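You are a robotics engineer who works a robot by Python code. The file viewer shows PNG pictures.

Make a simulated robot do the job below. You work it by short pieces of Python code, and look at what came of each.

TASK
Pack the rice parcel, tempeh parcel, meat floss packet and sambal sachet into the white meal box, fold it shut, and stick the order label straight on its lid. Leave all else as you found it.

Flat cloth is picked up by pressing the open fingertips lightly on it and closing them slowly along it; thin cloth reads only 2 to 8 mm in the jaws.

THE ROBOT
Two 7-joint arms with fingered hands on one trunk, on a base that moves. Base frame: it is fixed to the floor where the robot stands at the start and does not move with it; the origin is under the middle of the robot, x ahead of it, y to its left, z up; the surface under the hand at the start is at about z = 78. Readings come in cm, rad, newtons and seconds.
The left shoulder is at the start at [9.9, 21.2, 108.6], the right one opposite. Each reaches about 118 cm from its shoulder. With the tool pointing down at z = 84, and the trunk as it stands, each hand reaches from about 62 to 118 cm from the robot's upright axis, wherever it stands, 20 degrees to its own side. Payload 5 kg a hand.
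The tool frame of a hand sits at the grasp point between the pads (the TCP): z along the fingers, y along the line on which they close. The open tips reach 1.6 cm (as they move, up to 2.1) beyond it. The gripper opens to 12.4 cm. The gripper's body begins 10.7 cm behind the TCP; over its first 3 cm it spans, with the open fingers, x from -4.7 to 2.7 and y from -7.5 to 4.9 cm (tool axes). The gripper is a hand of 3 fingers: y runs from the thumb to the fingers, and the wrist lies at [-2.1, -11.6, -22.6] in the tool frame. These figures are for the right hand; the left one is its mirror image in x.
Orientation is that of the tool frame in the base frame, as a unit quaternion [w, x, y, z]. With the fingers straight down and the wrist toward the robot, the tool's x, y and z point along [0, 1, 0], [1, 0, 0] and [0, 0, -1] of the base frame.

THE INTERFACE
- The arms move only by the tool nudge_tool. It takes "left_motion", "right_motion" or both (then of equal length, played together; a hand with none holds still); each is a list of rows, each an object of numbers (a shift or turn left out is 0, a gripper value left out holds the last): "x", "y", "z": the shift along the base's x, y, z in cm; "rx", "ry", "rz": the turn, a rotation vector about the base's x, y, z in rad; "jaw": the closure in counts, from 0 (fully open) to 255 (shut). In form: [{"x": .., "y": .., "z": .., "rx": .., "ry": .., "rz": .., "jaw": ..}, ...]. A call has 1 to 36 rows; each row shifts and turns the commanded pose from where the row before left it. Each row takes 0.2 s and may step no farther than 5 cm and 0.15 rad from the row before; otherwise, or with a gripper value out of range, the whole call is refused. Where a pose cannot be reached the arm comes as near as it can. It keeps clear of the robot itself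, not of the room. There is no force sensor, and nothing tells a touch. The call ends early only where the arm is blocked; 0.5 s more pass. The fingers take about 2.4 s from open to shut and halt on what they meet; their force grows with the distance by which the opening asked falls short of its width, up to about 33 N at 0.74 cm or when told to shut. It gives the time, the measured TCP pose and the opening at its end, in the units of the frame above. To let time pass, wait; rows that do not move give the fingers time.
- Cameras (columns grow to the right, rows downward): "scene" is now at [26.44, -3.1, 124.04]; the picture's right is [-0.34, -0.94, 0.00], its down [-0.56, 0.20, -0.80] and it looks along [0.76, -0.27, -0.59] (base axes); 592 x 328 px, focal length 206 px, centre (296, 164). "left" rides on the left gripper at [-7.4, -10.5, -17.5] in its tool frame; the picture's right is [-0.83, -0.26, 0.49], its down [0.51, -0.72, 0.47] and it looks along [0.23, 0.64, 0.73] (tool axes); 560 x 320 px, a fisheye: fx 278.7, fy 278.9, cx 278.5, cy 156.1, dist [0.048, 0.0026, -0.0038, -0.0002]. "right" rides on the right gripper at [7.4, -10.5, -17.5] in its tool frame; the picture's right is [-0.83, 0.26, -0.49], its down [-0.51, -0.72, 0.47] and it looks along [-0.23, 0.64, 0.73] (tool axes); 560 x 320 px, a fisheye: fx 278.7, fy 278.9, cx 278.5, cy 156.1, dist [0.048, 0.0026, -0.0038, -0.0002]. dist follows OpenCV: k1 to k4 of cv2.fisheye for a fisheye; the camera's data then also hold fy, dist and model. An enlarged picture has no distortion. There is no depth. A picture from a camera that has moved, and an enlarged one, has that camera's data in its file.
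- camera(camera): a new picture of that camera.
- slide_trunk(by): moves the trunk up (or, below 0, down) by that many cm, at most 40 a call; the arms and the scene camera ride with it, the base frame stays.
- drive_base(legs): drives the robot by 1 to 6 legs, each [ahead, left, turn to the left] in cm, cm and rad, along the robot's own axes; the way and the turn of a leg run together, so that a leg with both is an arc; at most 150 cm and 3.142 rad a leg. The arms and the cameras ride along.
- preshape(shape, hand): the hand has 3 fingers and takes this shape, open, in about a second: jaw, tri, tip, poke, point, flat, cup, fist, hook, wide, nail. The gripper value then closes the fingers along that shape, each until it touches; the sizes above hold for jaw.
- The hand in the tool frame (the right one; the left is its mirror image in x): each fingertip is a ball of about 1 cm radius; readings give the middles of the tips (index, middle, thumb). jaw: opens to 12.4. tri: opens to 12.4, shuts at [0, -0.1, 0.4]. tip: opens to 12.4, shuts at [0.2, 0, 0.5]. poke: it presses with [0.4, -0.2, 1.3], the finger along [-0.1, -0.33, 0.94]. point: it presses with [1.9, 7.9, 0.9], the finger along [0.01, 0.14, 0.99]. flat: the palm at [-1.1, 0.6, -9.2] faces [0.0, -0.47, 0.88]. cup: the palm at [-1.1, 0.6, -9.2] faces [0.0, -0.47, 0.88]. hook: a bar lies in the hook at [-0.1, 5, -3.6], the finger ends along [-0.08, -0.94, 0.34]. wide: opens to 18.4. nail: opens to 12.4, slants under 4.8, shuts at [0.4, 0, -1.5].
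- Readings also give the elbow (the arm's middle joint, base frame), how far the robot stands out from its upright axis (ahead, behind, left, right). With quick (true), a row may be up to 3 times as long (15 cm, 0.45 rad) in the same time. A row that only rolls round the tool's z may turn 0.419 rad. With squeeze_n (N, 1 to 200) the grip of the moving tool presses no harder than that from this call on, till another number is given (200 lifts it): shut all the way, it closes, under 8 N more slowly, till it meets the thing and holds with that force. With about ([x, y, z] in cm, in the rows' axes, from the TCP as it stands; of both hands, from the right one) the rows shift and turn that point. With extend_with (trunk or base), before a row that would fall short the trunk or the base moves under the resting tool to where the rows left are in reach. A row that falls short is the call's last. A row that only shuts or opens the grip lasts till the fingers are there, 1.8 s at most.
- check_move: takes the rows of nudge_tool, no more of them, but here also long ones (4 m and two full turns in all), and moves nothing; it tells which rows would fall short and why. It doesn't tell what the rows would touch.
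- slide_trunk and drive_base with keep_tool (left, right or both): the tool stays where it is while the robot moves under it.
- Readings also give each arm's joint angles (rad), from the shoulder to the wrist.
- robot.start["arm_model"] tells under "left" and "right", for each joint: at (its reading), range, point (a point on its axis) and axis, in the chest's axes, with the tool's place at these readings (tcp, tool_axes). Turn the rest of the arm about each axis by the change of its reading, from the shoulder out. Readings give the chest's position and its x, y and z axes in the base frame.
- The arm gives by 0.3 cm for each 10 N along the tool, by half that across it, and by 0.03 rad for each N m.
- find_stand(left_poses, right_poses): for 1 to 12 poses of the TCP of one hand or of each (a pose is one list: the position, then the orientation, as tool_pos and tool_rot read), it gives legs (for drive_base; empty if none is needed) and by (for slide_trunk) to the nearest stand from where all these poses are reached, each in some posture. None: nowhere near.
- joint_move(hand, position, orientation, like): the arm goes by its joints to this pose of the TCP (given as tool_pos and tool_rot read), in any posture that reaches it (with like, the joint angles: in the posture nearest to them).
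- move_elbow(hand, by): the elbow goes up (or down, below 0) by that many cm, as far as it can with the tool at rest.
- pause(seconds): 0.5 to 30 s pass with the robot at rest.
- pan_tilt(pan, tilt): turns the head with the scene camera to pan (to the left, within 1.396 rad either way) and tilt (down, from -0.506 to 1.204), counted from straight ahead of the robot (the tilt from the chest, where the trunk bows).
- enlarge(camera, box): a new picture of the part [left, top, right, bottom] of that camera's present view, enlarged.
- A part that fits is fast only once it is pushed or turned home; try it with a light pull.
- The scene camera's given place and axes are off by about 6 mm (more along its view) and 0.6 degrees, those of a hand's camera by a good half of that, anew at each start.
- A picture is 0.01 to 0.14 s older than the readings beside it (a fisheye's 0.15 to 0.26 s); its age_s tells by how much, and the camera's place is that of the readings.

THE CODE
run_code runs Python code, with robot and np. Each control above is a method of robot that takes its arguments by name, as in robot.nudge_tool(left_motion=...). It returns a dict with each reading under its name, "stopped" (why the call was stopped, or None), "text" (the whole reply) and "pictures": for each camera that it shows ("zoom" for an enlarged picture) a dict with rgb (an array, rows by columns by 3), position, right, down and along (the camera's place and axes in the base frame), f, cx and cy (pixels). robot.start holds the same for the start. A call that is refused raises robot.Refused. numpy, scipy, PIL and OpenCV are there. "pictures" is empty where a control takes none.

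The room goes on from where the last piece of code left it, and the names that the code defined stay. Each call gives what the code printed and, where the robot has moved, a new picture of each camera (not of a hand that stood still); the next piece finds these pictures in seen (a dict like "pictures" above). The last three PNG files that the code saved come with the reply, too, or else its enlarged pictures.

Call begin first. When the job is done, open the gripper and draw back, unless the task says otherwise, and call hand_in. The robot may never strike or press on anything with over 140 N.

Request:
begin()

```text
The code runs in /workdir/runs/start0.
clock: 0.0
left_tool_pos: [69.25, 0.05, 107.28]
left_tool_rot: [0.001, 0.707, 0.708, 0.0]
left_finger_gap: 12.37
left_shape: jaw
left_fingertips: [[-0.81, 7.15, 0.42], [1.58, 7.23, 0.51], [-0.03, -7.17, 0.12]]
left_joint angles: [2.093, 0.449, -0.951, 2.005, 1.007, -2.011, 1.213]
left_elbow: [53.96, 39.24, 106.0]
right_tool_pos: [63.37, -58.33, 100.7]
right_tool_rot: [-0.001, 0.706, 0.708, -0.001]
right_finger_gap: 12.35
right_shape: jaw
right_fingertips: [[0.96, 7.11, 0.3], [-1.68, 7.23, 0.51], [-0.04, -7.18, 0.15]]
right_joint angles: [0.571, 1.442, 0.494, 1.904, 1.405, -1.401, 0.274]
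right_elbow: [12.85, -68.81, 104.15]
trunk travel left (down, up): [-27.5, 28.8]
robot x, y, heading: [-0.27, -0.2, -0.004]
stands out: [78.8, 29.7, 48.2, 76.5]
chest position: [8.23, -0.06, 109.87]
chest axes: [[0.8074, 0.0, -0.59], [0.0, 1.0, 0.0], [0.59, 0.0, 0.8074]]
head pan, tilt: [-0.344, 0.637]
at 0 s; pictures: scene, right, left
```

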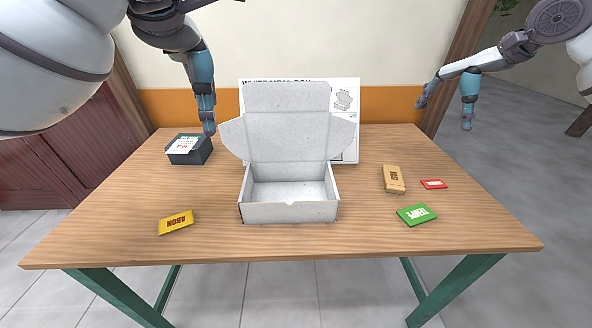

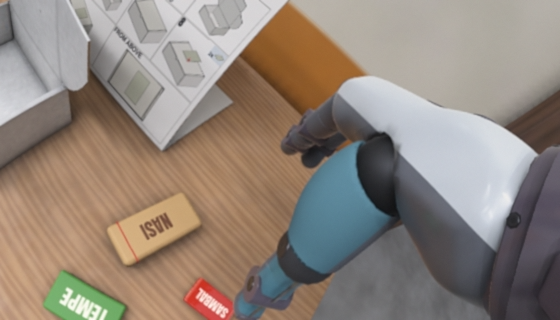

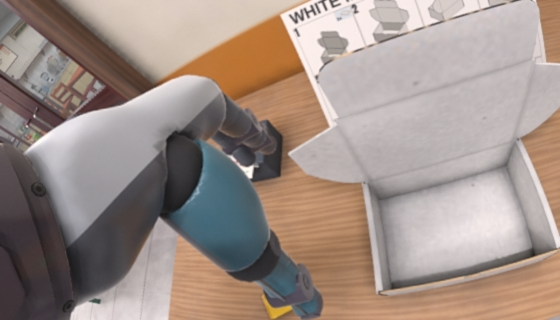

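```python
print(robot.start.keys())
for k,v in robot.start.items():
    if k not in('pictures','text'): print(k,v)
for k,p in robot.start['pictures'].items():
    print(k,{a:b for a,b in p.items() if a!='rgb'})
r=robot.enlarge(camera='scene',box=[200,60,400,240])
r=robot.enlarge(camera='scene',box=[140,110,240,180])
r=robot.enlarge(camera='scene',box=[360,150,470,240])
```

```text
dict_keys(['stopped', 'text', 'clock', 'left_tool_pos', 'left_tool_rot', 'left_finger_gap', 'left_shape', 'left_fingertips', 'left_joint angles', 'left_elbow', 'right_tool_pos', 'right_tool_rot', 'right_finger_gap', 'right_shape', 'right_fingertips', 'right_joint angles', 'right_elbow', 'trunk travel left (down, up)', 'robot x, y, heading', 'stands out', 'chest position', 'chest axes', 'head pan, tilt', 'pictures', 'arm_model'])
stopped None
clock 0.0
left_tool_pos [69.25, 0.05, 107.28]
left_tool_rot [0.001, 0.707, 0.708, 0.0]
left_finger_gap 12.37
left_shape jaw
left_fingertips [[-0.81, 7.15, 0.42], [1.58, 7.23, 0.51], [-0.03, -7.17, 0.12]]
left_joint angles [2.093, 0.449, -0.951, 2.005, 1.007, -2.011, 1.213]
left_elbow [53.96, 39.24, 106.0]
right_tool_pos [63.37, -58.33, 100.7]
right_tool_rot [-0.001, 0.706, 0.708, -0.001]
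right_finger_gap 12.35
right_shape jaw
right_fingertips [[0.96, 7.11, 0.3], [-1.68, 7.23, 0.51], [-0.04, -7.18, 0.15]]
right_joint angles [0.571, 1.442, 0.494, 1.904, 1.405, -1.401, 0.274]
right_elbow [12.85, -68.81, 104.15]
trunk travel left (down, up) [-27.5, 28.8]
robot x, y, heading [-0.27, -0.2, -0.004]
stands out [78.8, 29.7, 48.2, 76.5]
chest position [8.23, -0.06, 109.87]
chest axes [[0.8074, 0.0, -0.59], [0.0, 1.0, 0.0], [0.59, 0.0, 0.8074]]
head pan, tilt [-0.344, 0.637]
arm_model {'left': {'at': [2.093, 0.44803, -0.95068, 2.00608, 1.00758, -2.0101, 1.213], 'range': [[-1.15192, 2.96706], [-0.40143, 2.56563], [-2.56563, 2.56563], [0.03491, 2.51327], [-2.86234, 2.86234], [-2.00713, 2.00713], [-3.00197, 3.00197]], 'point': [[2.0, 12.79, 0.0], [2.0, 21.17, 0.0], [13.21, 27.39, 6.45], [39.43, 39.26, 23.95], [37.54, 27.58, 32.47], [28.08, 2.12, 45.28], [33.34, 2.12, 43.69]], 'axis': [[0.0, -1.0, 0.0], [-0.4989, 0.0, 0.8667], [-0.7811, -0.4332, -0.4496], [0.6242, -0.5237, -0.5798], [0.3151, 0.8478, -0.4265], [-0.2713, -0.3502, -0.8965], [-0.9571, -0.0001, 0.2897]], 'slides': [False, False, False, False, False, False, False], 'tcp': [50.73, -0.01, 33.9], 'tool_axes': [[-0.0001, 1.0, 0.0], [0.8074, 0.0001, 0.59], [0.59, 0.0001, -0.8074]]}, 'right': {'at': [0.57037, 1.44094, 0.4948, 1.90485, 1.40429, -1.4008, 0.27471], 'range': [[-1.15192, 2.96706], [-0.40143, 2.56563], [-2.56563, 2.56563], [0.03491, 2.51327], [-2.86234, 2.86234], [-2.00713, 2.00713], [-3.00197, 3.00197]], 'point': [[2.0, -12.8, 0.0], [2.0, -21.17, 0.0], [3.0, -35.41, -1.56], [7.09, -68.83, -2.09], [14.07, -68.49, 10.71], [27.19, -60.47, 36.51], [32.45, -60.48, 34.91]], 'axis': [[0.0, -1.0, 0.0], [-0.8417, 0.0, -0.5399], [0.0699, -0.9916, -0.109], [-0.8708, -0.114, 0.4782], [0.4368, 0.2671, 0.859], [0.0782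, -0.9626, 0.2595], [0.9572, -0.0003, -0.2895]], 'slides': [False, False, False, False, False, False, False], 'tcp': [49.85, -58.35, 25.13], 'tool_axes': [[0.0004, 1.0, 0.0001], [0.8073, -0.0003, 0.5902], [0.5902, -0.0001, -0.8073]]}}
scene {'position': array([ 26.44,  -3.1 , 124.04]), 'right': array([-0.3368, -0.9416,  0.    ]), 'down': array([-0.56  ,  0.2003, -0.8039]), 'along': array([ 0.757 , -0.2707, -0.5947]), 'f': 205.6, 'cx': 296.0, 'cy': 164.0, 'age_s': 0.026}
right {'position': array([ 52.79, -51.  , 118.18]), 'right': array([ 0.2618, -0.8301,  0.4922]), 'down': array([-0.7217, -0.507 , -0.4712]), 'along': array([ 0.6407, -0.2319, -0.7319]), 'f': 278.7, 'cx': 278.5, 'cy': 156.1, 'fy': 278.9, 'dist': array([ 0.048 ,  0.0026, -0.0038, -0.0002]), 'model': 'fisheye', 'age_s': 0.252}
left {'position': array([ 58.59,  -7.47, 124.63]), 'right': array([-0.2619, -0.8299, -0.4927]), 'down': array([-0.7215,  0.5074, -0.471 ]), 'along': array([ 0.6409,  0.2321, -0.7316]), 'f': 278.7, 'cx': 278.5, 'cy': 156.1, 'fy': 278.9, 'dist': array([ 0.048 ,  0.0026, -0.0038, -0.0002]), 'model': 'fisheye', 'age_s': 0.232}
at 0 s; pictures: 002_zoom.png, 003_zoom.png, 004_zoom.png
```

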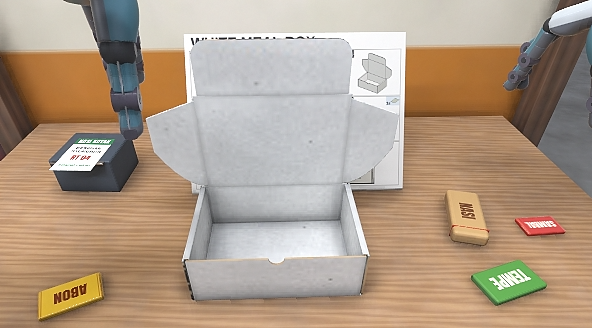

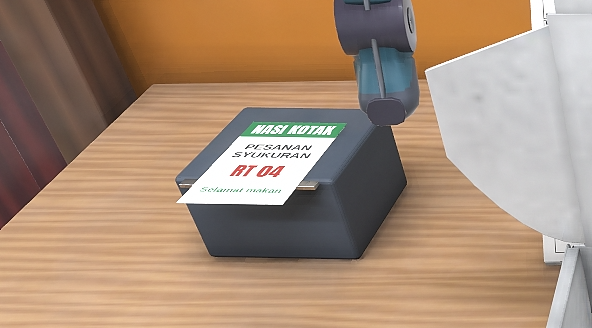

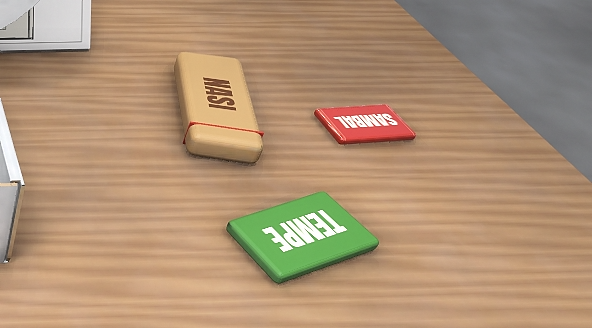

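```python
r=robot.enlarge(camera='right',box=[70,0,290,160])
print({a:b for a,b in r['pictures']['zoom'].items() if a!='rgb'})
r=robot.enlarge(camera='left',box=[270,0,560,120])
r=robot.enlarge(camera='left',box=[280,20,560,310])
```

```text
{'position': array([ 52.79, -51.  , 118.18]), 'right': array([ 0.2618, -0.8301,  0.4922]), 'down': array([-0.7217, -0.507 , -0.4712]), 'along': array([ 0.6407, -0.2319, -0.7319]), 'f': 531.4, 'cx': 535.6, 'cy': 475.7, 'age_s': 0.252}
at 0 s; pictures: 005_zoom.png, 006_zoom.png, 007_zoom.png
```

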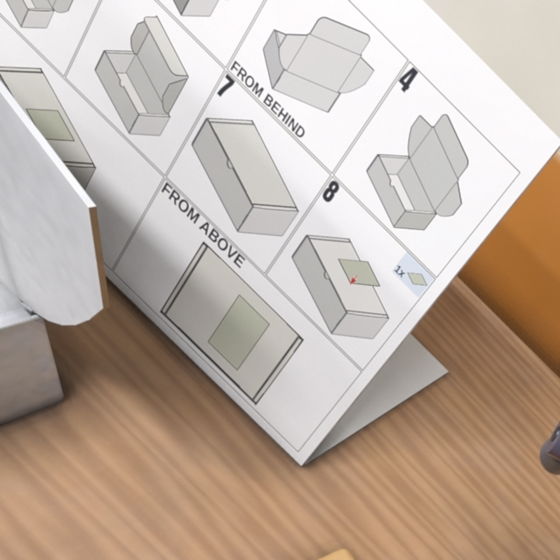

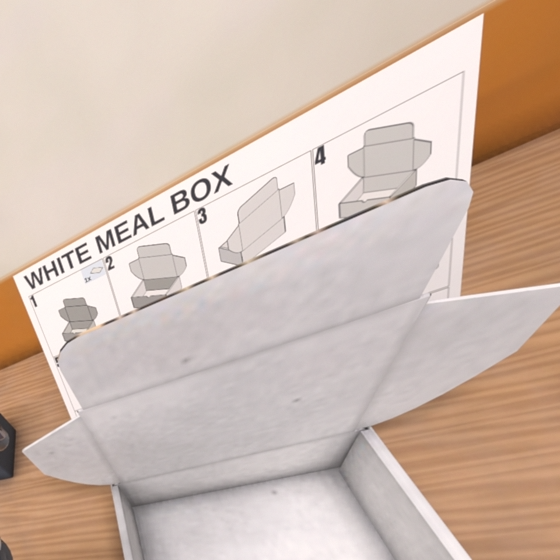

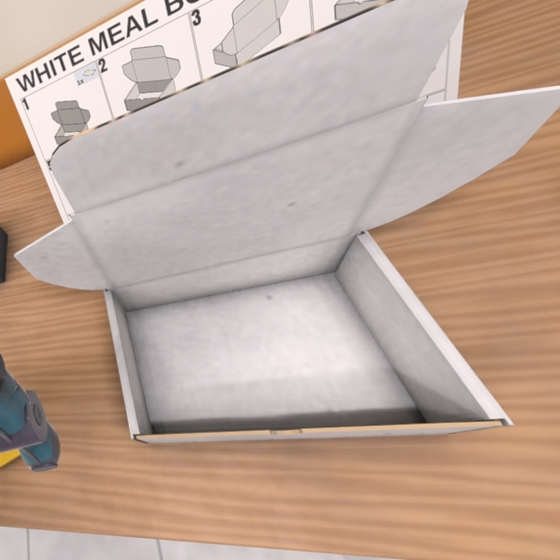

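```python
import numpy as np, cv2
from scipy.spatial.transform import Rotation as Rot
from PIL import Image, ImageDraw
np.set_printoptions(precision=2,suppress=True,linewidth=160)
def ray(p,u,v):
    if p.get('model')=='fisheye':
        K=np.array([[p['f'],0,p['cx']],[0,p['fy'],p['cy']],[0,0,1]])
        q=cv2.fisheye.undistortPoints(np.array([[[u,v]]],float),K,np.array(p['dist'],float))[0,0]
        x,y=q
    else:
        x=(u-p['cx'])/p['f']; y=(v-p['cy'])/p['f']
    d=np.array(p['along'])+x*np.array(p['right'])+y*np.array(p['down'])
    return np.array(p['position'],float),d/np.linalg.norm(d)
def onz(p,u,v,z=78):
    o,d=ray(p,u,v); return o+d*(z-o[2])/d[2]
def proj(p,P):
    P=np.atleast_2d(np.array(P,float))-np.array(p['position'])
    c=np.stack([P@np.array(p['right']),P@np.array(p['down']),P@np.array(p['along'])],1)
    if p.get('model')=='fisheye':
        r=np.hypot(c[:,0],c[:,1]); th=np.arctan2(r,c[:,2]); k=p['dist']
        thd=th*(1+k[0]*th**2+k[1]*th**4+k[2]*th**6+k[3]*th**8)
        s=thd/np.maximum(r,1e-9)
        return np.stack([p['cx']+p['f']*c[:,0]*s,p['cy']+p['fy']*c[:,1]*s],1)
    return np.stack([p['cx']+p['f']*c[:,0]/c[:,2],p['cy']+p['f']*c[:,1]/c[:,2]],1)
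def tri(*obs):
    A=np.zeros((3,3));b=np.zeros(3);rs=[]
    for p,u,v in obs:
        o,d=ray(p,u,v);M=np.eye(3)-np.outer(d,d);A+=M;b+=M@o;rs.append((o,M))
    X=np.linalg.solve(A,b)
    return X,[round(float(np.linalg.norm(M@(X-o))),2) for o,M in rs]
S0=robot.start['pictures']
zs=robot.enlarge(camera='scene',box=[210,70,380,240])['pictures']['zoom']
Image.fromarray(zs['rgb']).save('zs.png')
def big(p,box,name,s=4):
    im=Image.fromarray(p['rgb']).crop(box); im=im.resize((im.width*s,im.height*s),Image.BICUBIC); im.save(name)
print({a:b for a,b in zs.items() if a!='rgb'})
sc=S0['scene']
for n,(u,v) in dict(nasi=(394,178),tempe=(417,214),sambal=(433,184),abon=(176,222),boxFL=(243,224),boxFR=(336,222),tFL=(20,266),tFR=(542,247),tBR=(413,124),tBL=(158,128)).items():
    print(n,onz(sc,u,v,78))
```

```text
{'position': array([ 26.44,  -3.1 , 124.04]), 'right': array([-0.34, -0.94,  0.  ]), 'down': array([-0.56,  0.2 , -0.8 ]), 'along': array([ 0.76, -0.27, -0.59]), 'f': 396.8, 'cx': 297.9, 'cy': 181.4, 'age_s': 0.026}
nasi [ 66.02 -53.14  78.  ]
tempe [ 51.06 -48.32  78.  ]
sambal [ 59.15 -63.22  78.  ]
abon [71.03 15.7  78.  ]
boxFL [64.21 -1.41 78.  ]
boxFR [ 56.34 -25.37  78.  ]
tFL [69.6  47.54 78.  ]
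tFR [ 32.85 -69.04  78.  ]
tBR [ 97.27 -91.91  78.  ]
tBL [136.09  29.99  78.  ]
at 0 s; pictures: zs.png
```

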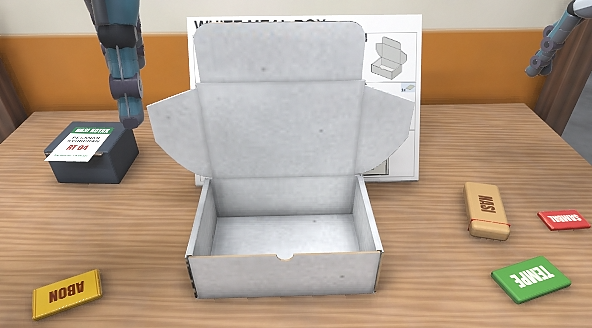

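```python
L=S0['left'];R=S0['right']
print('card BR',tri((zs,419,181),(R,163,150)))
print('card TR',tri((zs,422,15),(L,505,-3)))
print('card TL',tri((zs,187,17),(L,281,15)))
print('box top FL',tri((zs,187,257),(L,378,293)))
print('box top BL',tri((zs,205,177),(L,365,182)))
print('box top BR',tri((zs,360,176),(L,519,140)))
print('wing L tip',tri((zs,148,104),(L,289,152)))
print('lid TL',tri((zs,197,84),(L,335,121)))
print('box bot FR',onz(zs,376,293),onz(zs,196,299))
print('nasi',tri((sc,394,177),(R,154,226)))
print('tempe',tri((sc,417,213),(R,84,300)))
print('sambal',tri((sc,433,184),(R,209,302)))
big(L,(270,0,560,320),'L.png',3)
big(R,(0,0,300,320),'R.png',3)
```

```text
card BR (array([ 75.47, -45.06,  79.39]), [0.15, 0.15])
card TR (array([ 76.22, -34.78, 107.69]), [4.58, 4.58])
card TL (array([ 96.52,  -9.19, 107.07]), [0.23, 0.23])
box top FL (array([63.01, -1.71, 87.27]), [0.12, 0.12])
box top BL (array([77.53, -6.58, 88.45]), [0.3, 0.3])
box top BR (array([ 70.6 , -29.08,  87.79]), [0.13, 0.13])
wing L tip (array([ 79.49,  -0.91, 100.55]), [0.29, 0.29])
lid TL (array([ 77.27,  -7.42, 103.41]), [0.15, 0.15])
box bot FR [ 56.35 -25.52  78.  ] [63.89 -1.42 78.  ]
nasi (array([ 63.54, -49.91,  81.3 ]), [0.05, 0.05])
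tempe (array([ 50.63, -46.61,  79.86]), [0.33, 0.33])
sambal (array([ 57.89, -60.97,  79.73]), [0.04, 0.04])
at 0 s; pictures: L.png, R.png
```

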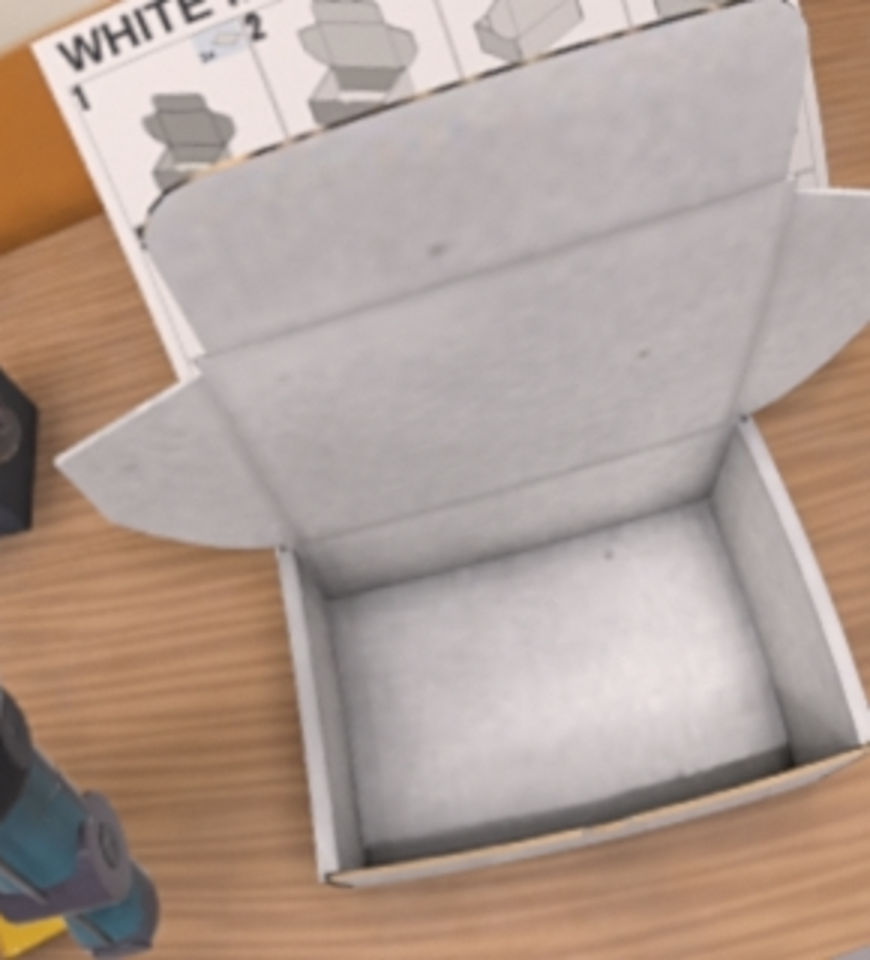

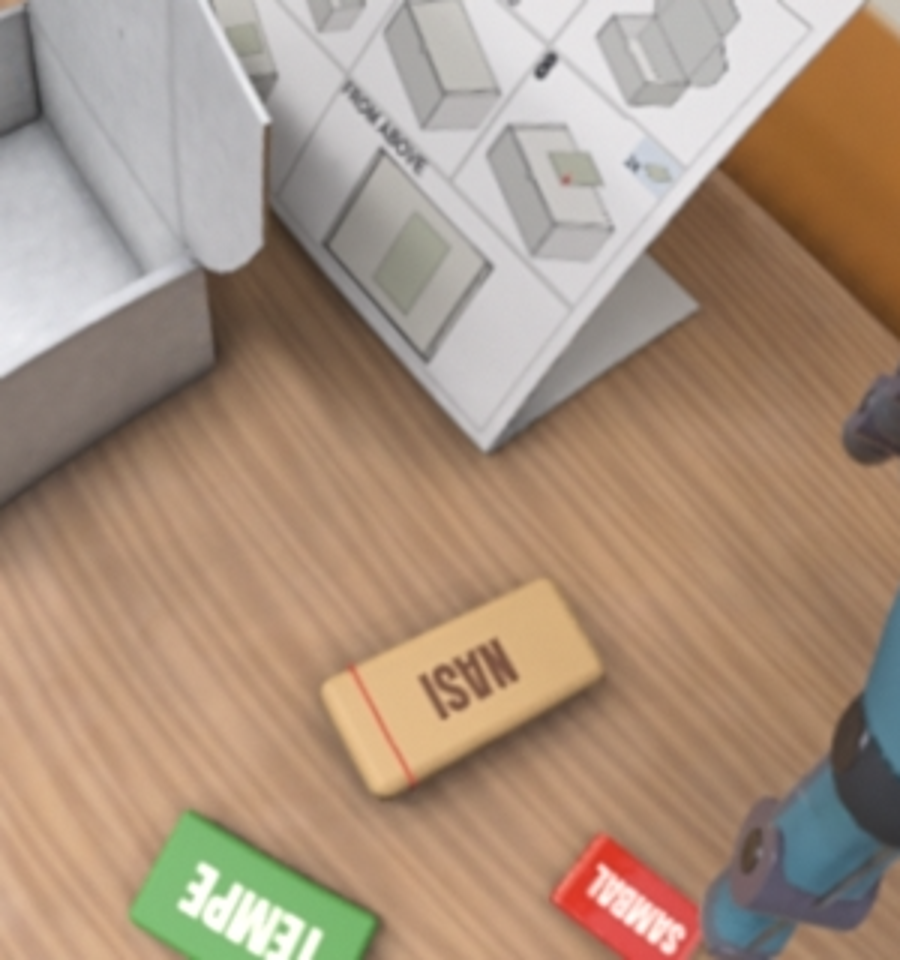

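```python
TH=-0.31
RT=Rot.from_rotvec([0,0,TH]); 
def T2B(p): return RT.apply(np.array(p,float))
def B2T(p): return RT.inv().apply(np.array(p,float))
st=dict(robot.start)
def upd(r):
    for k,v in r.items():
        if k not in('pictures','text'): st[k]=v
    if r.get('stopped'): print('STOPPED:',r['stopped'])
    return r
def q2R(q): return Rot.from_quat([q[1],q[2],q[3],q[0]])
def R2q(R):
    q=R.as_quat(); return [float(q[3]),float(q[0]),float(q[1]),float(q[2])]
def pose(h): # table frame
    return B2T(st[h+'_tool_pos']), RT.inv()*q2R(st[h+'_tool_rot'])
DOWN=Rot.from_matrix(np.array([[0,1,0],[1,0,0],[0,0,-1]]).T)
def rz(d): return Rot.from_rotvec([0,0,np.radians(d)])
def ry(d): return Rot.from_rotvec([0,np.radians(d),0])
def rx(d): return Rot.from_rotvec([np.radians(d),0,0])
def seg(p0,R0,p1,R1,step=4.0,rstep=0.12,n=None,jaw=None):
    d=T2B(np.array(p1,float)-p0); w=T2B((R1*R0.inv()).as_rotvec())
    if n is None: n=max(1,int(np.ceil(max(np.linalg.norm(d)/step,np.linalg.norm(w)/rstep)-1e-9)))
    rows=[]
    for i in range(n):
        r=dict(x=d[0]/n,y=d[1]/n,z=d[2]/n,rx=w[0]/n,ry=w[1]/n,rz=w[2]/n)
        r={k:float(v) for k,v in r.items()}
        if jaw is not None: r['jaw']=jaw
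        rows.append(r)
    return rows
def path(h,wps,step=4.0,rstep=0.12,jaw=None):
    p,R=pose(h); rows=[]
    for w in wps:
        p1=np.array(w[0],float) if w[0] is not None else p
        R1=w[1] if len(w)>1 and w[1] is not None else R
        rows+=seg(p,R,p1,R1,step,rstep,jaw=jaw); p,R=p1,R1
    return rows
def show(h):
    p,R=pose(h); M=R.as_matrix()
    print(h,'pos',p,'y',M[:,1],'z',M[:,2],'gap',st[h+'_finger_gap'],'q',st[h+'_joint angles'],'elbow',B2T(st[h+'_elbow']),'t',st['clock'])
def go(h,*wps,step=4.0,rstep=0.12,jaw=None,quiet=False,**kw):
    rows=path(h,wps,step,rstep,jaw)
    for i in range(0,len(rows),36):
        r=upd(robot.nudge_tool(**{h+'_motion':rows[i:i+36]},**kw))
        if r.get('stopped'): print(r['text'][:600]); break
    if not quiet: show(h)
    return r
def chk(h,*wps):
    rows=path(h,wps,step=40,rstep=1.0)
    r=robot.check_move(**{h+'_motion':rows}); print(r['text'][:900]); return r
def cam(c): return robot.camera(camera=c)['pictures'][c]
def zoom(c,box): return robot.enlarge(camera=c,box=[int(b) for b in box])['pictures']['zoom']
def save(p,n): Image.fromarray(p['rgb']).save(n)
def onT(p,u,v,z): return B2T(onz(p,u,v,z))
def triT(*o):
    X,e=tri(*o); return B2T(X),e
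def projT(p,P): return proj(p,T2B(P))
show('left');show('right')
p,R=pose('left')
go('left',(p+[0,8,12],None))
upd(robot.pan_tilt(pan=1.39,tilt=0.3)); save(cam('scene'),'a.png')
upd(robot.pan_tilt(pan=-1.39,tilt=0.3)); save(cam('scene'),'b.png')
upd(robot.pan_tilt(pan=-0.31,tilt=0.3))
```

```text
left pos [ 65.93  21.17 107.28] y [0.95 0.31 0.  ] z [ 0. -0. -1.] gap 12.37 q [2.093, 0.449, -0.951, 2.005, 1.007, -2.011, 1.213] elbow [ 39.42  53.83 106.  ] t 0.0
right pos [ 78.14 -36.22 100.7 ] y [ 0.95  0.31 -0.  ] z [-0. -0. -1.] gap 12.35 q [0.571, 1.442, 0.494, 1.904, 1.405, -1.401, 0.274] elbow [ 33.23 -61.61 104.15] t 0.0
left pos [ 66.06  29.15 119.02] y [0.95 0.31 0.  ] z [ 0.  0. -1.] gap 12.37 q [2.499, 0.646, -1.206, 1.845, 1.342, -1.784, 1.122] elbow [ 31.14  59.93 121.52] t 1.4
at 8 s; pictures: scene, left, a.png, b.png
```

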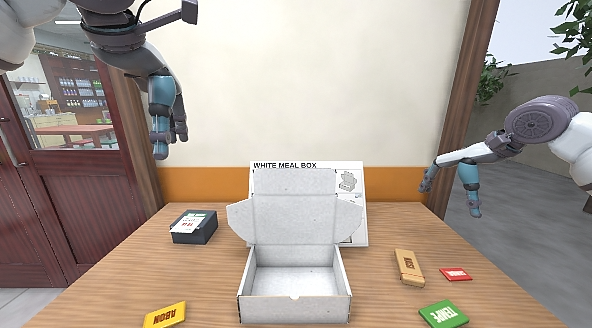

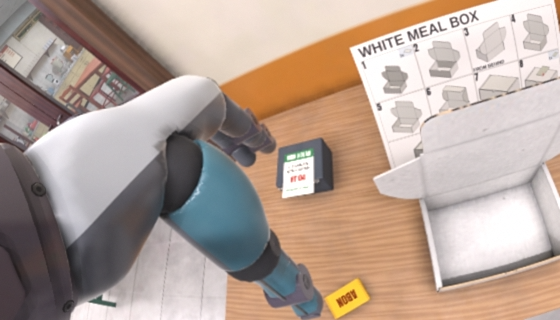

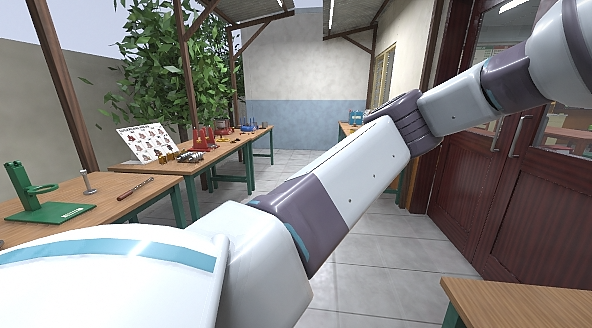

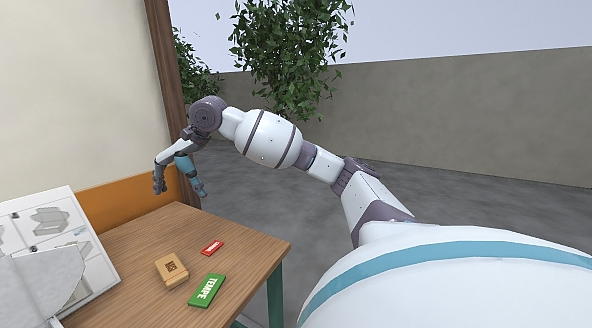

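```python
p,R=pose('right')
go('right',(p+[0,0,8],None))
r=upd(robot.drive_base(legs=[[-10,8,0],[0,0,-0.306]]))
print(r['text'])
upd(robot.pan_tilt(pan=0,tilt=0.55))
show('left');show('right')
print(B2T(st['robot x, y, heading'][:2]+[0]))
```

```text
right pos [ 78.12 -35.97 108.64] y [ 0.95  0.31 -0.  ] z [-0. -0. -1.] gap 12.39 q [0.625, 1.599, 0.482, 1.838, 1.546, -1.4, 0.283] elbow [ 33.47 -61.5  111.46] t 8.9
clock: 11.7
left_tool_pos: [60.95, -6.47, 118.88]
left_tool_rot: [0.0, 0.806, 0.592, 0.0]
left_finger_gap: 12.37
left_shape: jaw
left_fingertips: [[-0.81, 7.15, 0.42], [1.58, 7.23, 0.51], [-0.03, -7.17, 0.12]]
left_joint angles: [2.498, 0.646, -1.206, 1.847, 1.339, -1.784, 1.124]
left_elbow: [50.4, 38.94, 121.59]
right_tool_pos: [33.08, -66.57, 108.69]
right_tool_rot: [0.0, 0.807, 0.591, 0.0]
right_finger_gap: 12.4
right_shape: jaw
right_fingertips: [[0.96, 7.11, 0.3], [-1.68, 7.23, 0.51], [-0.04, -7.18, 0.15]]
right_joint angles: [0.625, 1.597, 0.482, 1.836, 1.546, -1.4, 0.283]
right_elbow: [-18.21, -61.61, 111.3]
trunk travel left (down, up): [-27.5, 28.9]
robot x, y, heading: [-10.12, 8.02, -0.304]
stands out: [81.4, 29.7, 56.0, 76.2]
chest position: [-1.93, 5.39, 109.91]
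chest axes: [[0.7702, -0.2418, -0.5901], [0.2997, 0.954, 0.0003], [0.5629, -0.1771, 0.8073]]
head pan, tilt: [-0.312, 0.3]
left pos [ 60.06  12.48 118.85] y [1.   0.01 0.  ] z [ 0.  0. -1.] gap 12.37 q [2.498, 0.646, -1.206, 1.847, 1.339, -1.784, 1.124] elbow [ 36.12  52.46 121.59] t 12.9
right pos [ 51.84 -53.27 108.69] y [1. 0. 0.] z [ 0.  0. -1.] gap 12.4 q [0.625, 1.597, 0.482, 1.838, 1.546, -1.4, 0.283] elbow [  1.45 -64.23 111.3 ] t 12.9
[-12.08   4.55   0.  ]
at 13 s; pictures: scene, right, left
```

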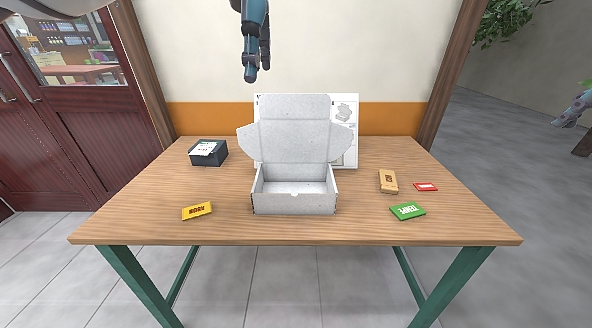

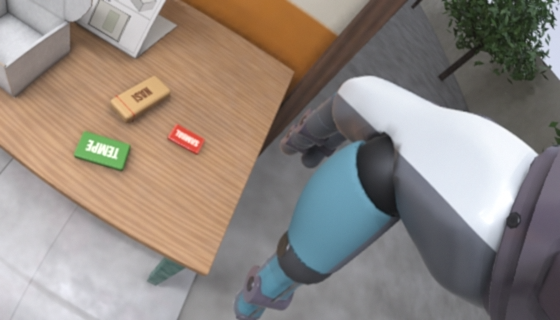

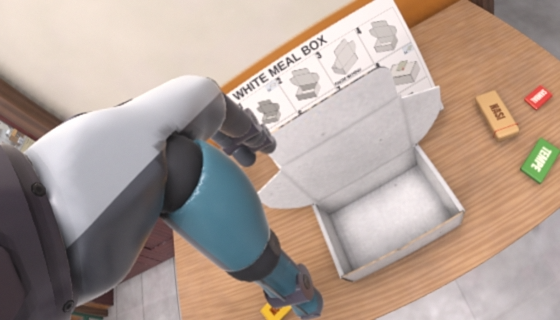

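```python
S1=dict(seen)
go('left',([86,20,117],DOWN))
Lc=cam('left')
P=projT(Lc,[[95,21,107],[95,-20,107],[85.5,-20,79],[85.5,21,79]]);print(P)
```

```text
left pos [ 86.    20.18 117.44] y [ 1. -0. -0.] z [-0. -0. -1.] gap 12.38 q [2.463, 0.447, -1.279, 1.07, 1.216, -1.501, 0.578] elbow [ 41.18  44.15 120.13] t 14.8
[[290.91 181.68]
 [539.55  26.08]
 [543.13 167.93]
 [370.68 276.32]]
at 15 s; pictures: scene, left
```

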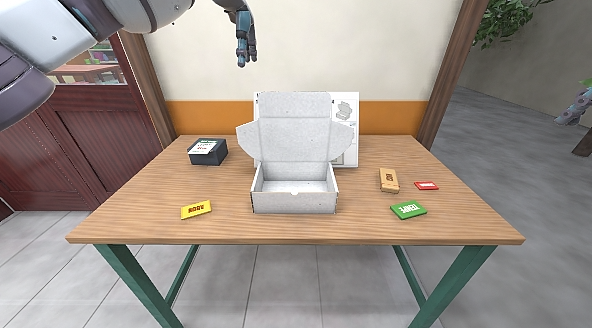

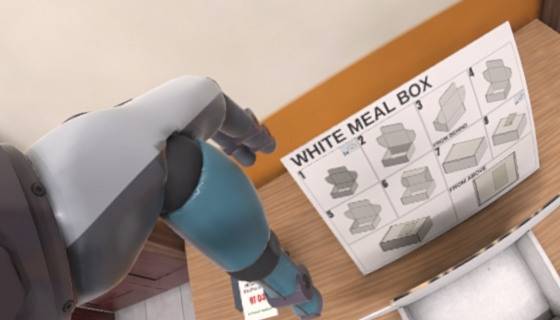

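```python
cs=np.array([[281,160],[508,21],[538,165],[365,275]],float)
def rect(z,corners_px,src,W,H):
    # corners in src camera -> zoom px
    pts=[]
    for u,v in corners_px:
        o,d=ray(src,u,v); pts.append(proj(z,o+50*d)[0])
    Hm=cv2.getPerspectiveTransform(np.float32(pts),np.float32([[0,0],[W,0],[W,H],[0,H]]))
    return cv2.warpPerspective(z['rgb'],Hm,(W,H),flags=cv2.INTER_CUBIC)
W,H=1600,1200
acc=np.zeros((H,W,3),np.uint8)
for box in ([275,10,545,280],[285,120,385,220],[310,180,410,280],[350,100,450,200],[370,160,470,260],[400,60,500,160],[440,30,540,130],[440,105,540,205]):
    z=zoom('left',box); im=rect(z,cs,Lc,W,H)
    m=rect(dict(z,rgb=np.full_like(z['rgb'],255)),cs,Lc,W,H)[...,0]>250
    m=cv2.erode(m.astype(np.uint8),np.ones((9,9)))>0
    acc[m]=im[m]
Image.fromarray(acc).save('card.png')
```

```text
at 15 s; pictures: card.png
```

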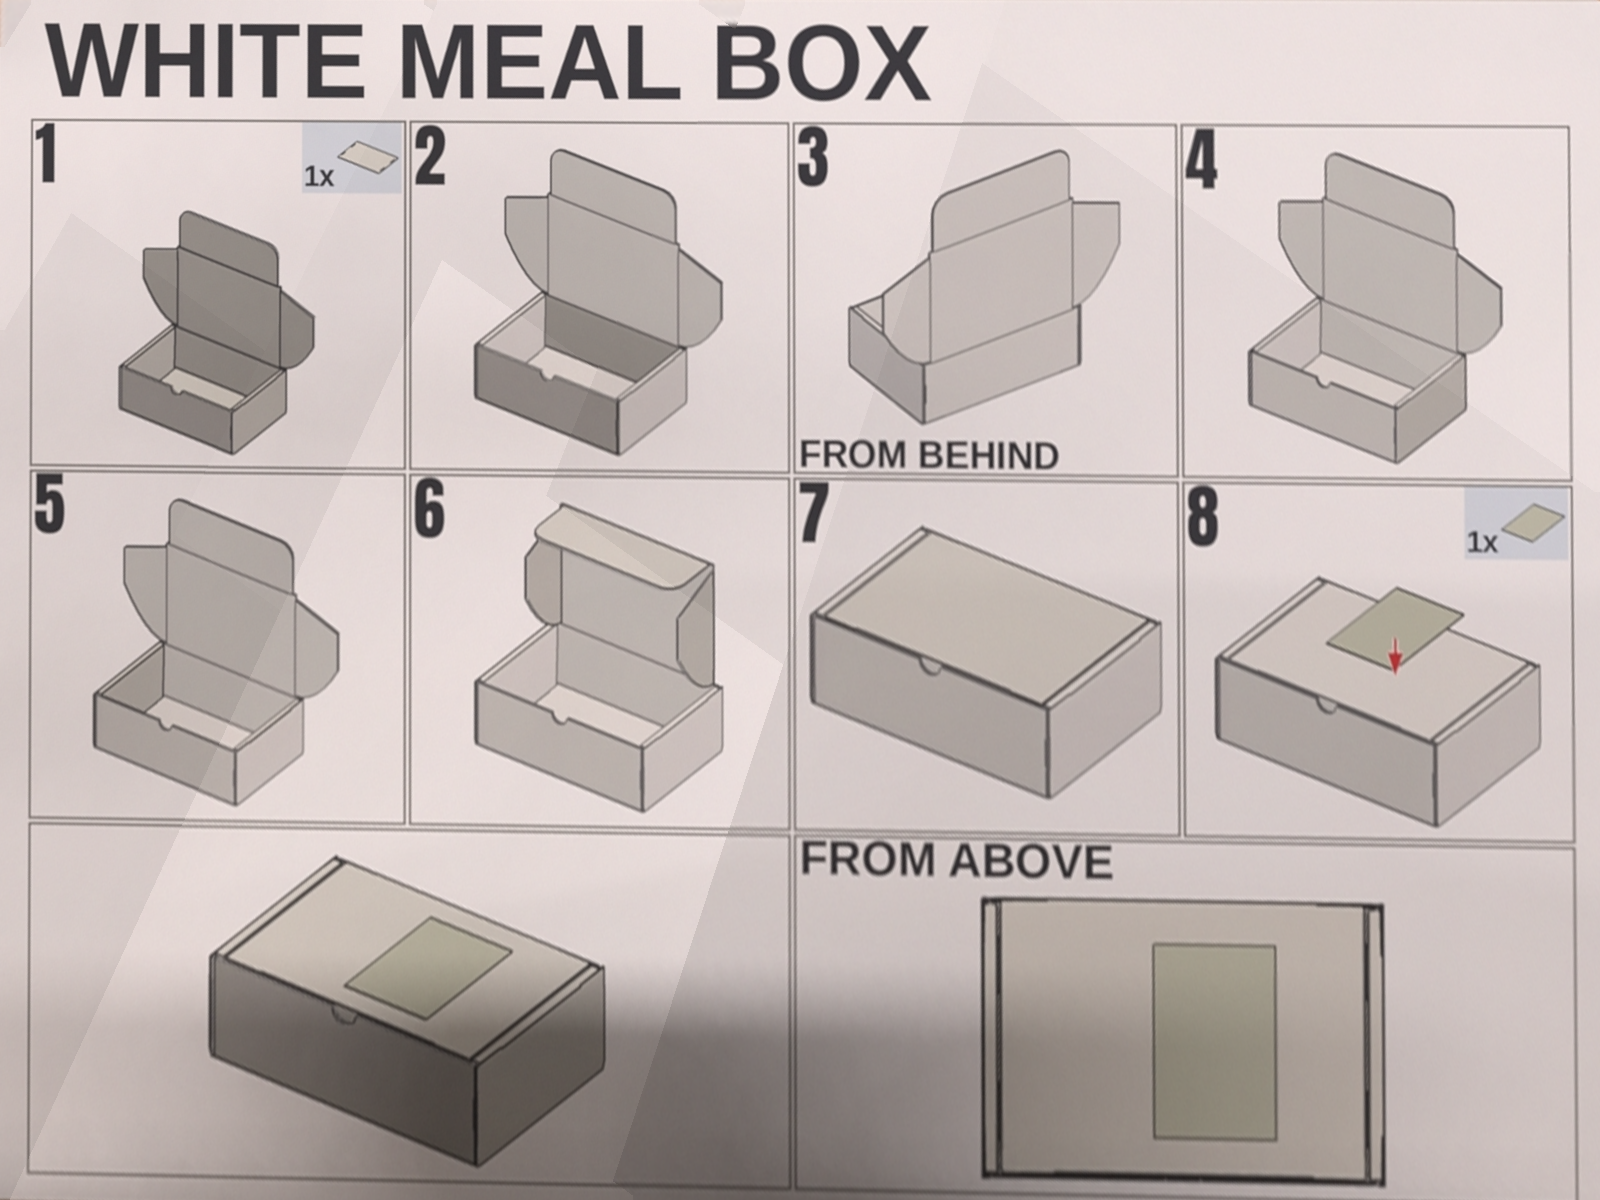

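```python
go('left',([70,36,112],DOWN))
L2=cam('left')
chk('right',([70,-38,100],rz(45)*DOWN),([76,-28,95],rz(90)*DOWN),([76,-28,81],rz(90)*DOWN),([76,-28,100],None),([69,5,100],None),([69,5,81],None))
go('right',([66,-40,96],DOWN))
R2=cam('right')
```

```text
left pos [ 70.13  35.9  111.61] y [ 1.   -0.    0.01] z [ 0.01 -0.   -1.  ] gap 12.38 q [2.337, 0.955, -1.213, 1.686, 1.279, -1.527, 0.677] elbow [ 27.76  63.2  114.22] t 16.5
right hand would fall short: row 5, 6 (row 5: joint 2 at its end (1 is at the shoulder); short by 3.6 cm and 0.0 rad; another posture of the arm reaches the last pose; with extend_with the robot looks for a place from which the rows are in reach)
right fingertips at the last pose, as now bent (base frame): [[68.5, -9.2, 80.5], [71.0, -9.9, 80.4], [65.1, -23.1, 80.7]]
right pos [ 65.99 -39.68  95.65] y [ 1.    0.01 -0.  ] z [-0. -0. -1.] gap 12.4 q [0.065, 2.065, 0.471, 1.813, 1.566, -0.78, 0.642] elbow [ 14.17 -57.9  127.45] t 18.2
at 18 s; pictures: scene, right, left
```

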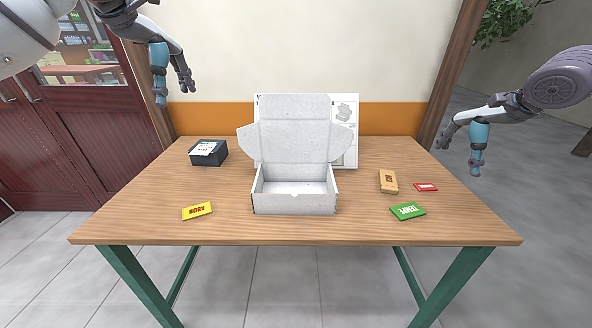

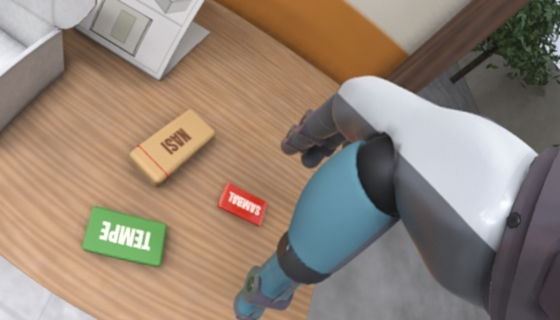

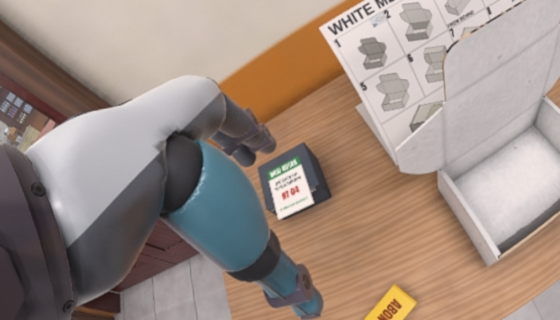

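```python
def ortho(p,a0,a1,b0,b1,z,s=20,grid=True):
    A=np.arange(a1,a0,-1/s);B=np.arange(b1,b0,-1/s)
    AA,BB=np.meshgrid(A,B,indexing='ij')
    P=np.stack([AA.ravel(),BB.ravel(),np.full(AA.size,z)],1)
    uv=projT(p,P).reshape(AA.shape+(2,)).astype(np.float32)
    im=cv2.remap(p['rgb'],uv[...,0],uv[...,1],cv2.INTER_CUBIC)
    if grid:
        for a in range(int(np.ceil(a0)),int(a1)+1):
            y=int((a1-a)*s); cv2.line(im,(0,y),(6,y),(0,0,255),1)
            if a%5==0:
                ov=im.copy();cv2.line(ov,(0,y),(im.shape[1],y),(0,0,255),1);im=cv2.addWeighted(ov,.4,im,.6,0); cv2.putText(im,str(a),(8,y-2),0,0.4,(0,0,255),1)
        for b in range(int(np.ceil(b0)),int(b1)+1):
            x=int((b1-b)*s); cv2.line(im,(x,0),(x,6),(0,0,255),1)
            if b%5==0:
                ov=im.copy();cv2.line(ov,(x,0),(x,im.shape[0]),(0,0,255),1);im=cv2.addWeighted(ov,.4,im,.6,0); cv2.putText(im,str(b),(x+2,16),0,0.4,(0,0,255),1)
    return im
def savei(im,n): Image.fromarray(im).save(n)
def hsvmask(p,lo,hi):
    return cv2.inRange(cv2.cvtColor(p['rgb'],cv2.COLOR_RGB2HSV),np.array(lo),np.array(hi))
zR=zoom('right',[70,90,290,280]); zS=zoom('scene',[365,160,450,230])
save(zR,'a.png');save(zS,'b.png')
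savei(np.hstack([ortho(p,55,85,-48,-22,79.5) for p in (zR,zS,S0['right'])]),'c.png')
```

```text
at 18 s; pictures: a.png, b.png, c.png
```

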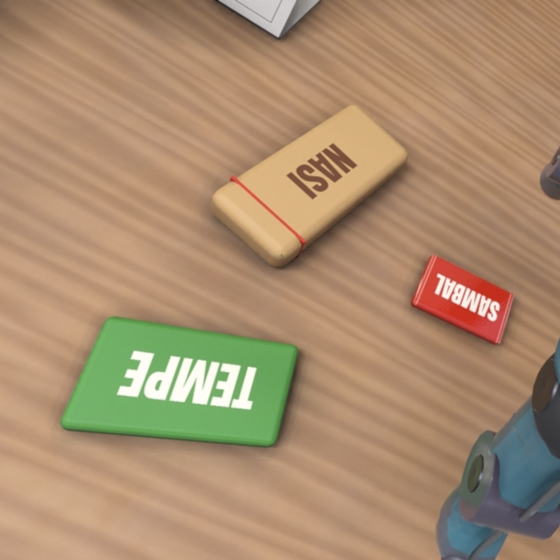

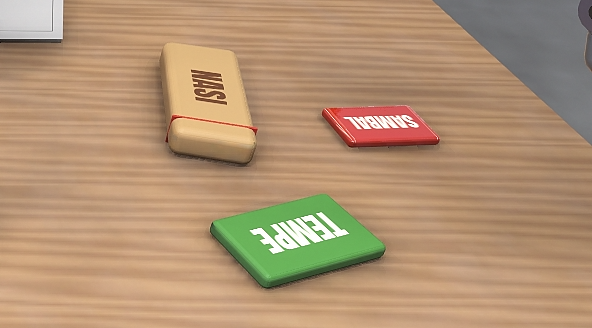

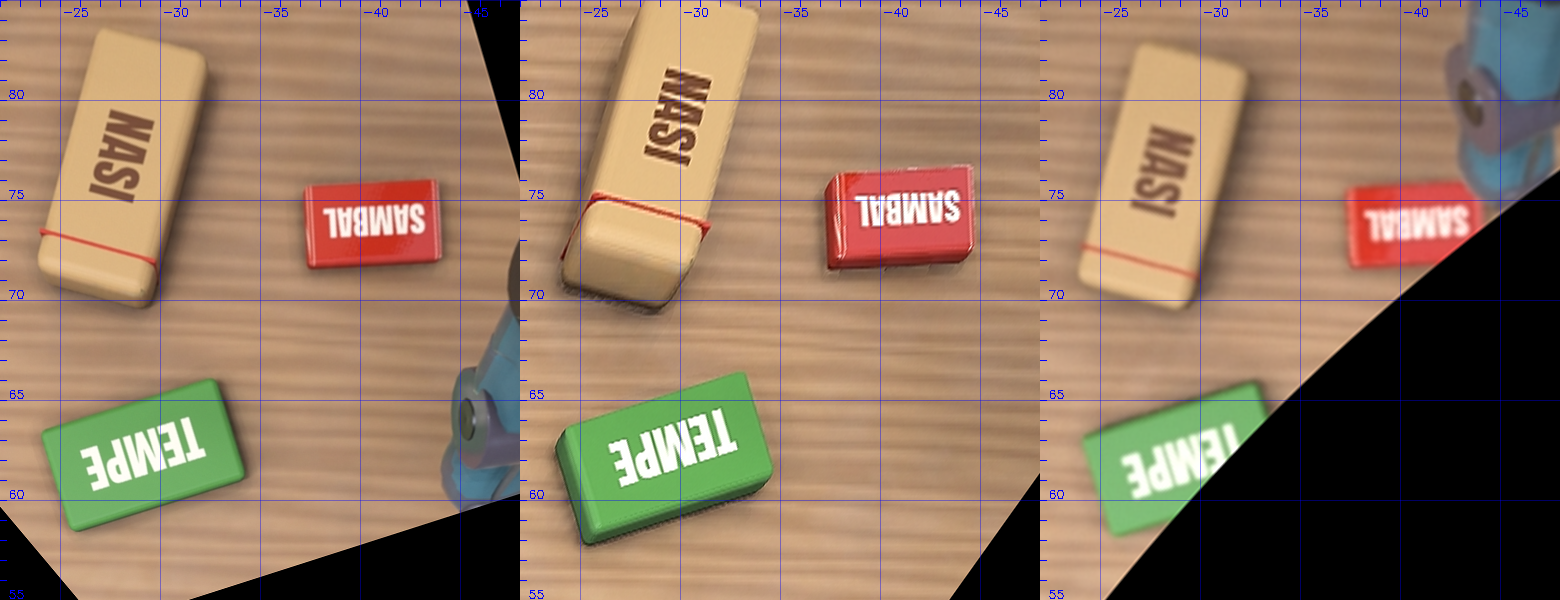

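```python
def rel(h,d,n=None,jaw=None,w=None,**kw):
    d=np.array(d,float); p,R=pose(h)
    R1=R if w is None else w*R
    rows=seg(p,R,p+d,R1,n=n,jaw=jaw)
    return upd(robot.nudge_tool(**{h+'_motion':rows},**kw))
def grip(h,jaw,n=1,**kw):
    r=upd(robot.nudge_tool(**{h+'_motion':[dict(jaw=jaw)]*n},**kw)); print(h,'gap',st[h+'_finger_gap'],'tips',st[h+'_fingertips']); return r
def tips(h):
    p,R=pose(h); return p+R.apply(np.array(st[h+'_fingertips']))
def fine(h,p,R,**kw):
    go(h,(p,R),quiet=True,**kw)
    p1,R1=pose(h)
    if np.linalg.norm(p1-p)>0.12 or (R*R1.inv()).magnitude()>0.012: go(h,(p,R),quiet=True)
    show(h)
grip('right',130)
fine('right',np.array([62,-41,82]),DOWN)
for i in range(11):
    z0=pose('right')[0][2]
    rel('right',[0,0,-0.25],n=1)
    z1=pose('right')[0][2]
    print(round(z1,2),round(z1-z0,2),tips('right')[:,2],st['right_finger_gap'])
    if z1-z0>-0.10: break
rel('right',[0,0,3]);show('right')
```

```text
right gap 6.12 tips [[0.8, 4.06, 0.45], [-1.51, 4.06, 0.45], [0.0, -4.07, 0.35]]
right pos [ 61.95 -41.13  81.97] y [1. 0. 0.] z [ 0. -0. -1.] gap 6.12 q [-0.04, 1.96, 0.367, 1.92, 1.243, -0.639, 0.843] elbow [ 13.1  -60.14 121.93] t 21.9
81.73 -0.24 [81.28 81.25 81.38] 6.12
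81.6 -0.13 [81.15 81.12 81.25] 6.12
81.44 -0.16 [80.99 80.96 81.09] 6.12
80.92 -0.52 [80.47 80.44 80.57] 6.12
80.67 -0.25 [80.22 80.19 80.32] 6.12
80.51 -0.16 [80.06 80.03 80.16] 6.12
80.15 -0.36 [79.7  79.67 79.8 ] 6.12
79.94 -0.21 [79.49 79.46 79.59] 6.12
79.81 -0.13 [79.36 79.33 79.46] 6.12
79.58 -0.23 [79.15 79.11 79.13] 6.09
79.54 -0.04 [79.18 79.11 79.25] 6.12
right pos [ 61.7  -41.29  82.01] y [1. 0. 0.] z [ 0. -0. -1.] gap 6.06 q [-0.031, 1.957, 0.361, 1.922, 1.246, -0.641, 0.838] elbow [ 12.94 -60.01 121.58] t 29.0
at 29 s; pictures: scene, right
```

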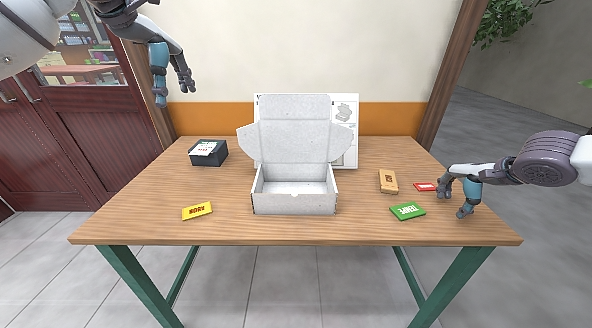

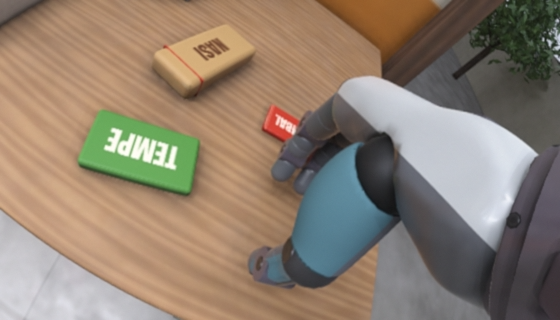

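```python
VIEWS=[('scene',S0['scene']),('left',S0['left']),('right',S0['right']),('scene',S1['scene']),('left',S1['left']),('right',S1['right']),('left',Lc),('left',L2),('right',R2),('right',seen['right']),('scene',seen['scene'])]
def addv(c):
    p=cam(c); VIEWS.append((c,p)); return p
go('right',([66,-40,94],None),([70,-36,94],rz(40)*DOWN),jaw=60)
save(addv('right'),'a.png')
go('right',([75.8,-28.3,92],rz(75.3)*DOWN))
save(addv('right'),'b.png')
```

```text
right pos [ 70.17 -35.88  94.15] y [0.76 0.64 0.  ] z [-0.  0. -1.] gap 9.46 q [-0.276, 2.084, 0.806, 1.55, 2.168, -0.822, -0.48] elbow [ 20.5  -56.79 122.7 ] t 31.4
right pos [ 75.8  -28.26  91.84] y [ 0.25  0.97 -0.  ] z [ 0.01 -0.   -1.  ] gap 9.47 q [-0.59, 2.32, 1.072, 1.189, 2.475, -1.143, -1.194] elbow [ 31.86 -49.29 119.03] t 33.1
at 33 s; pictures: scene, right, a.png, b.png
```

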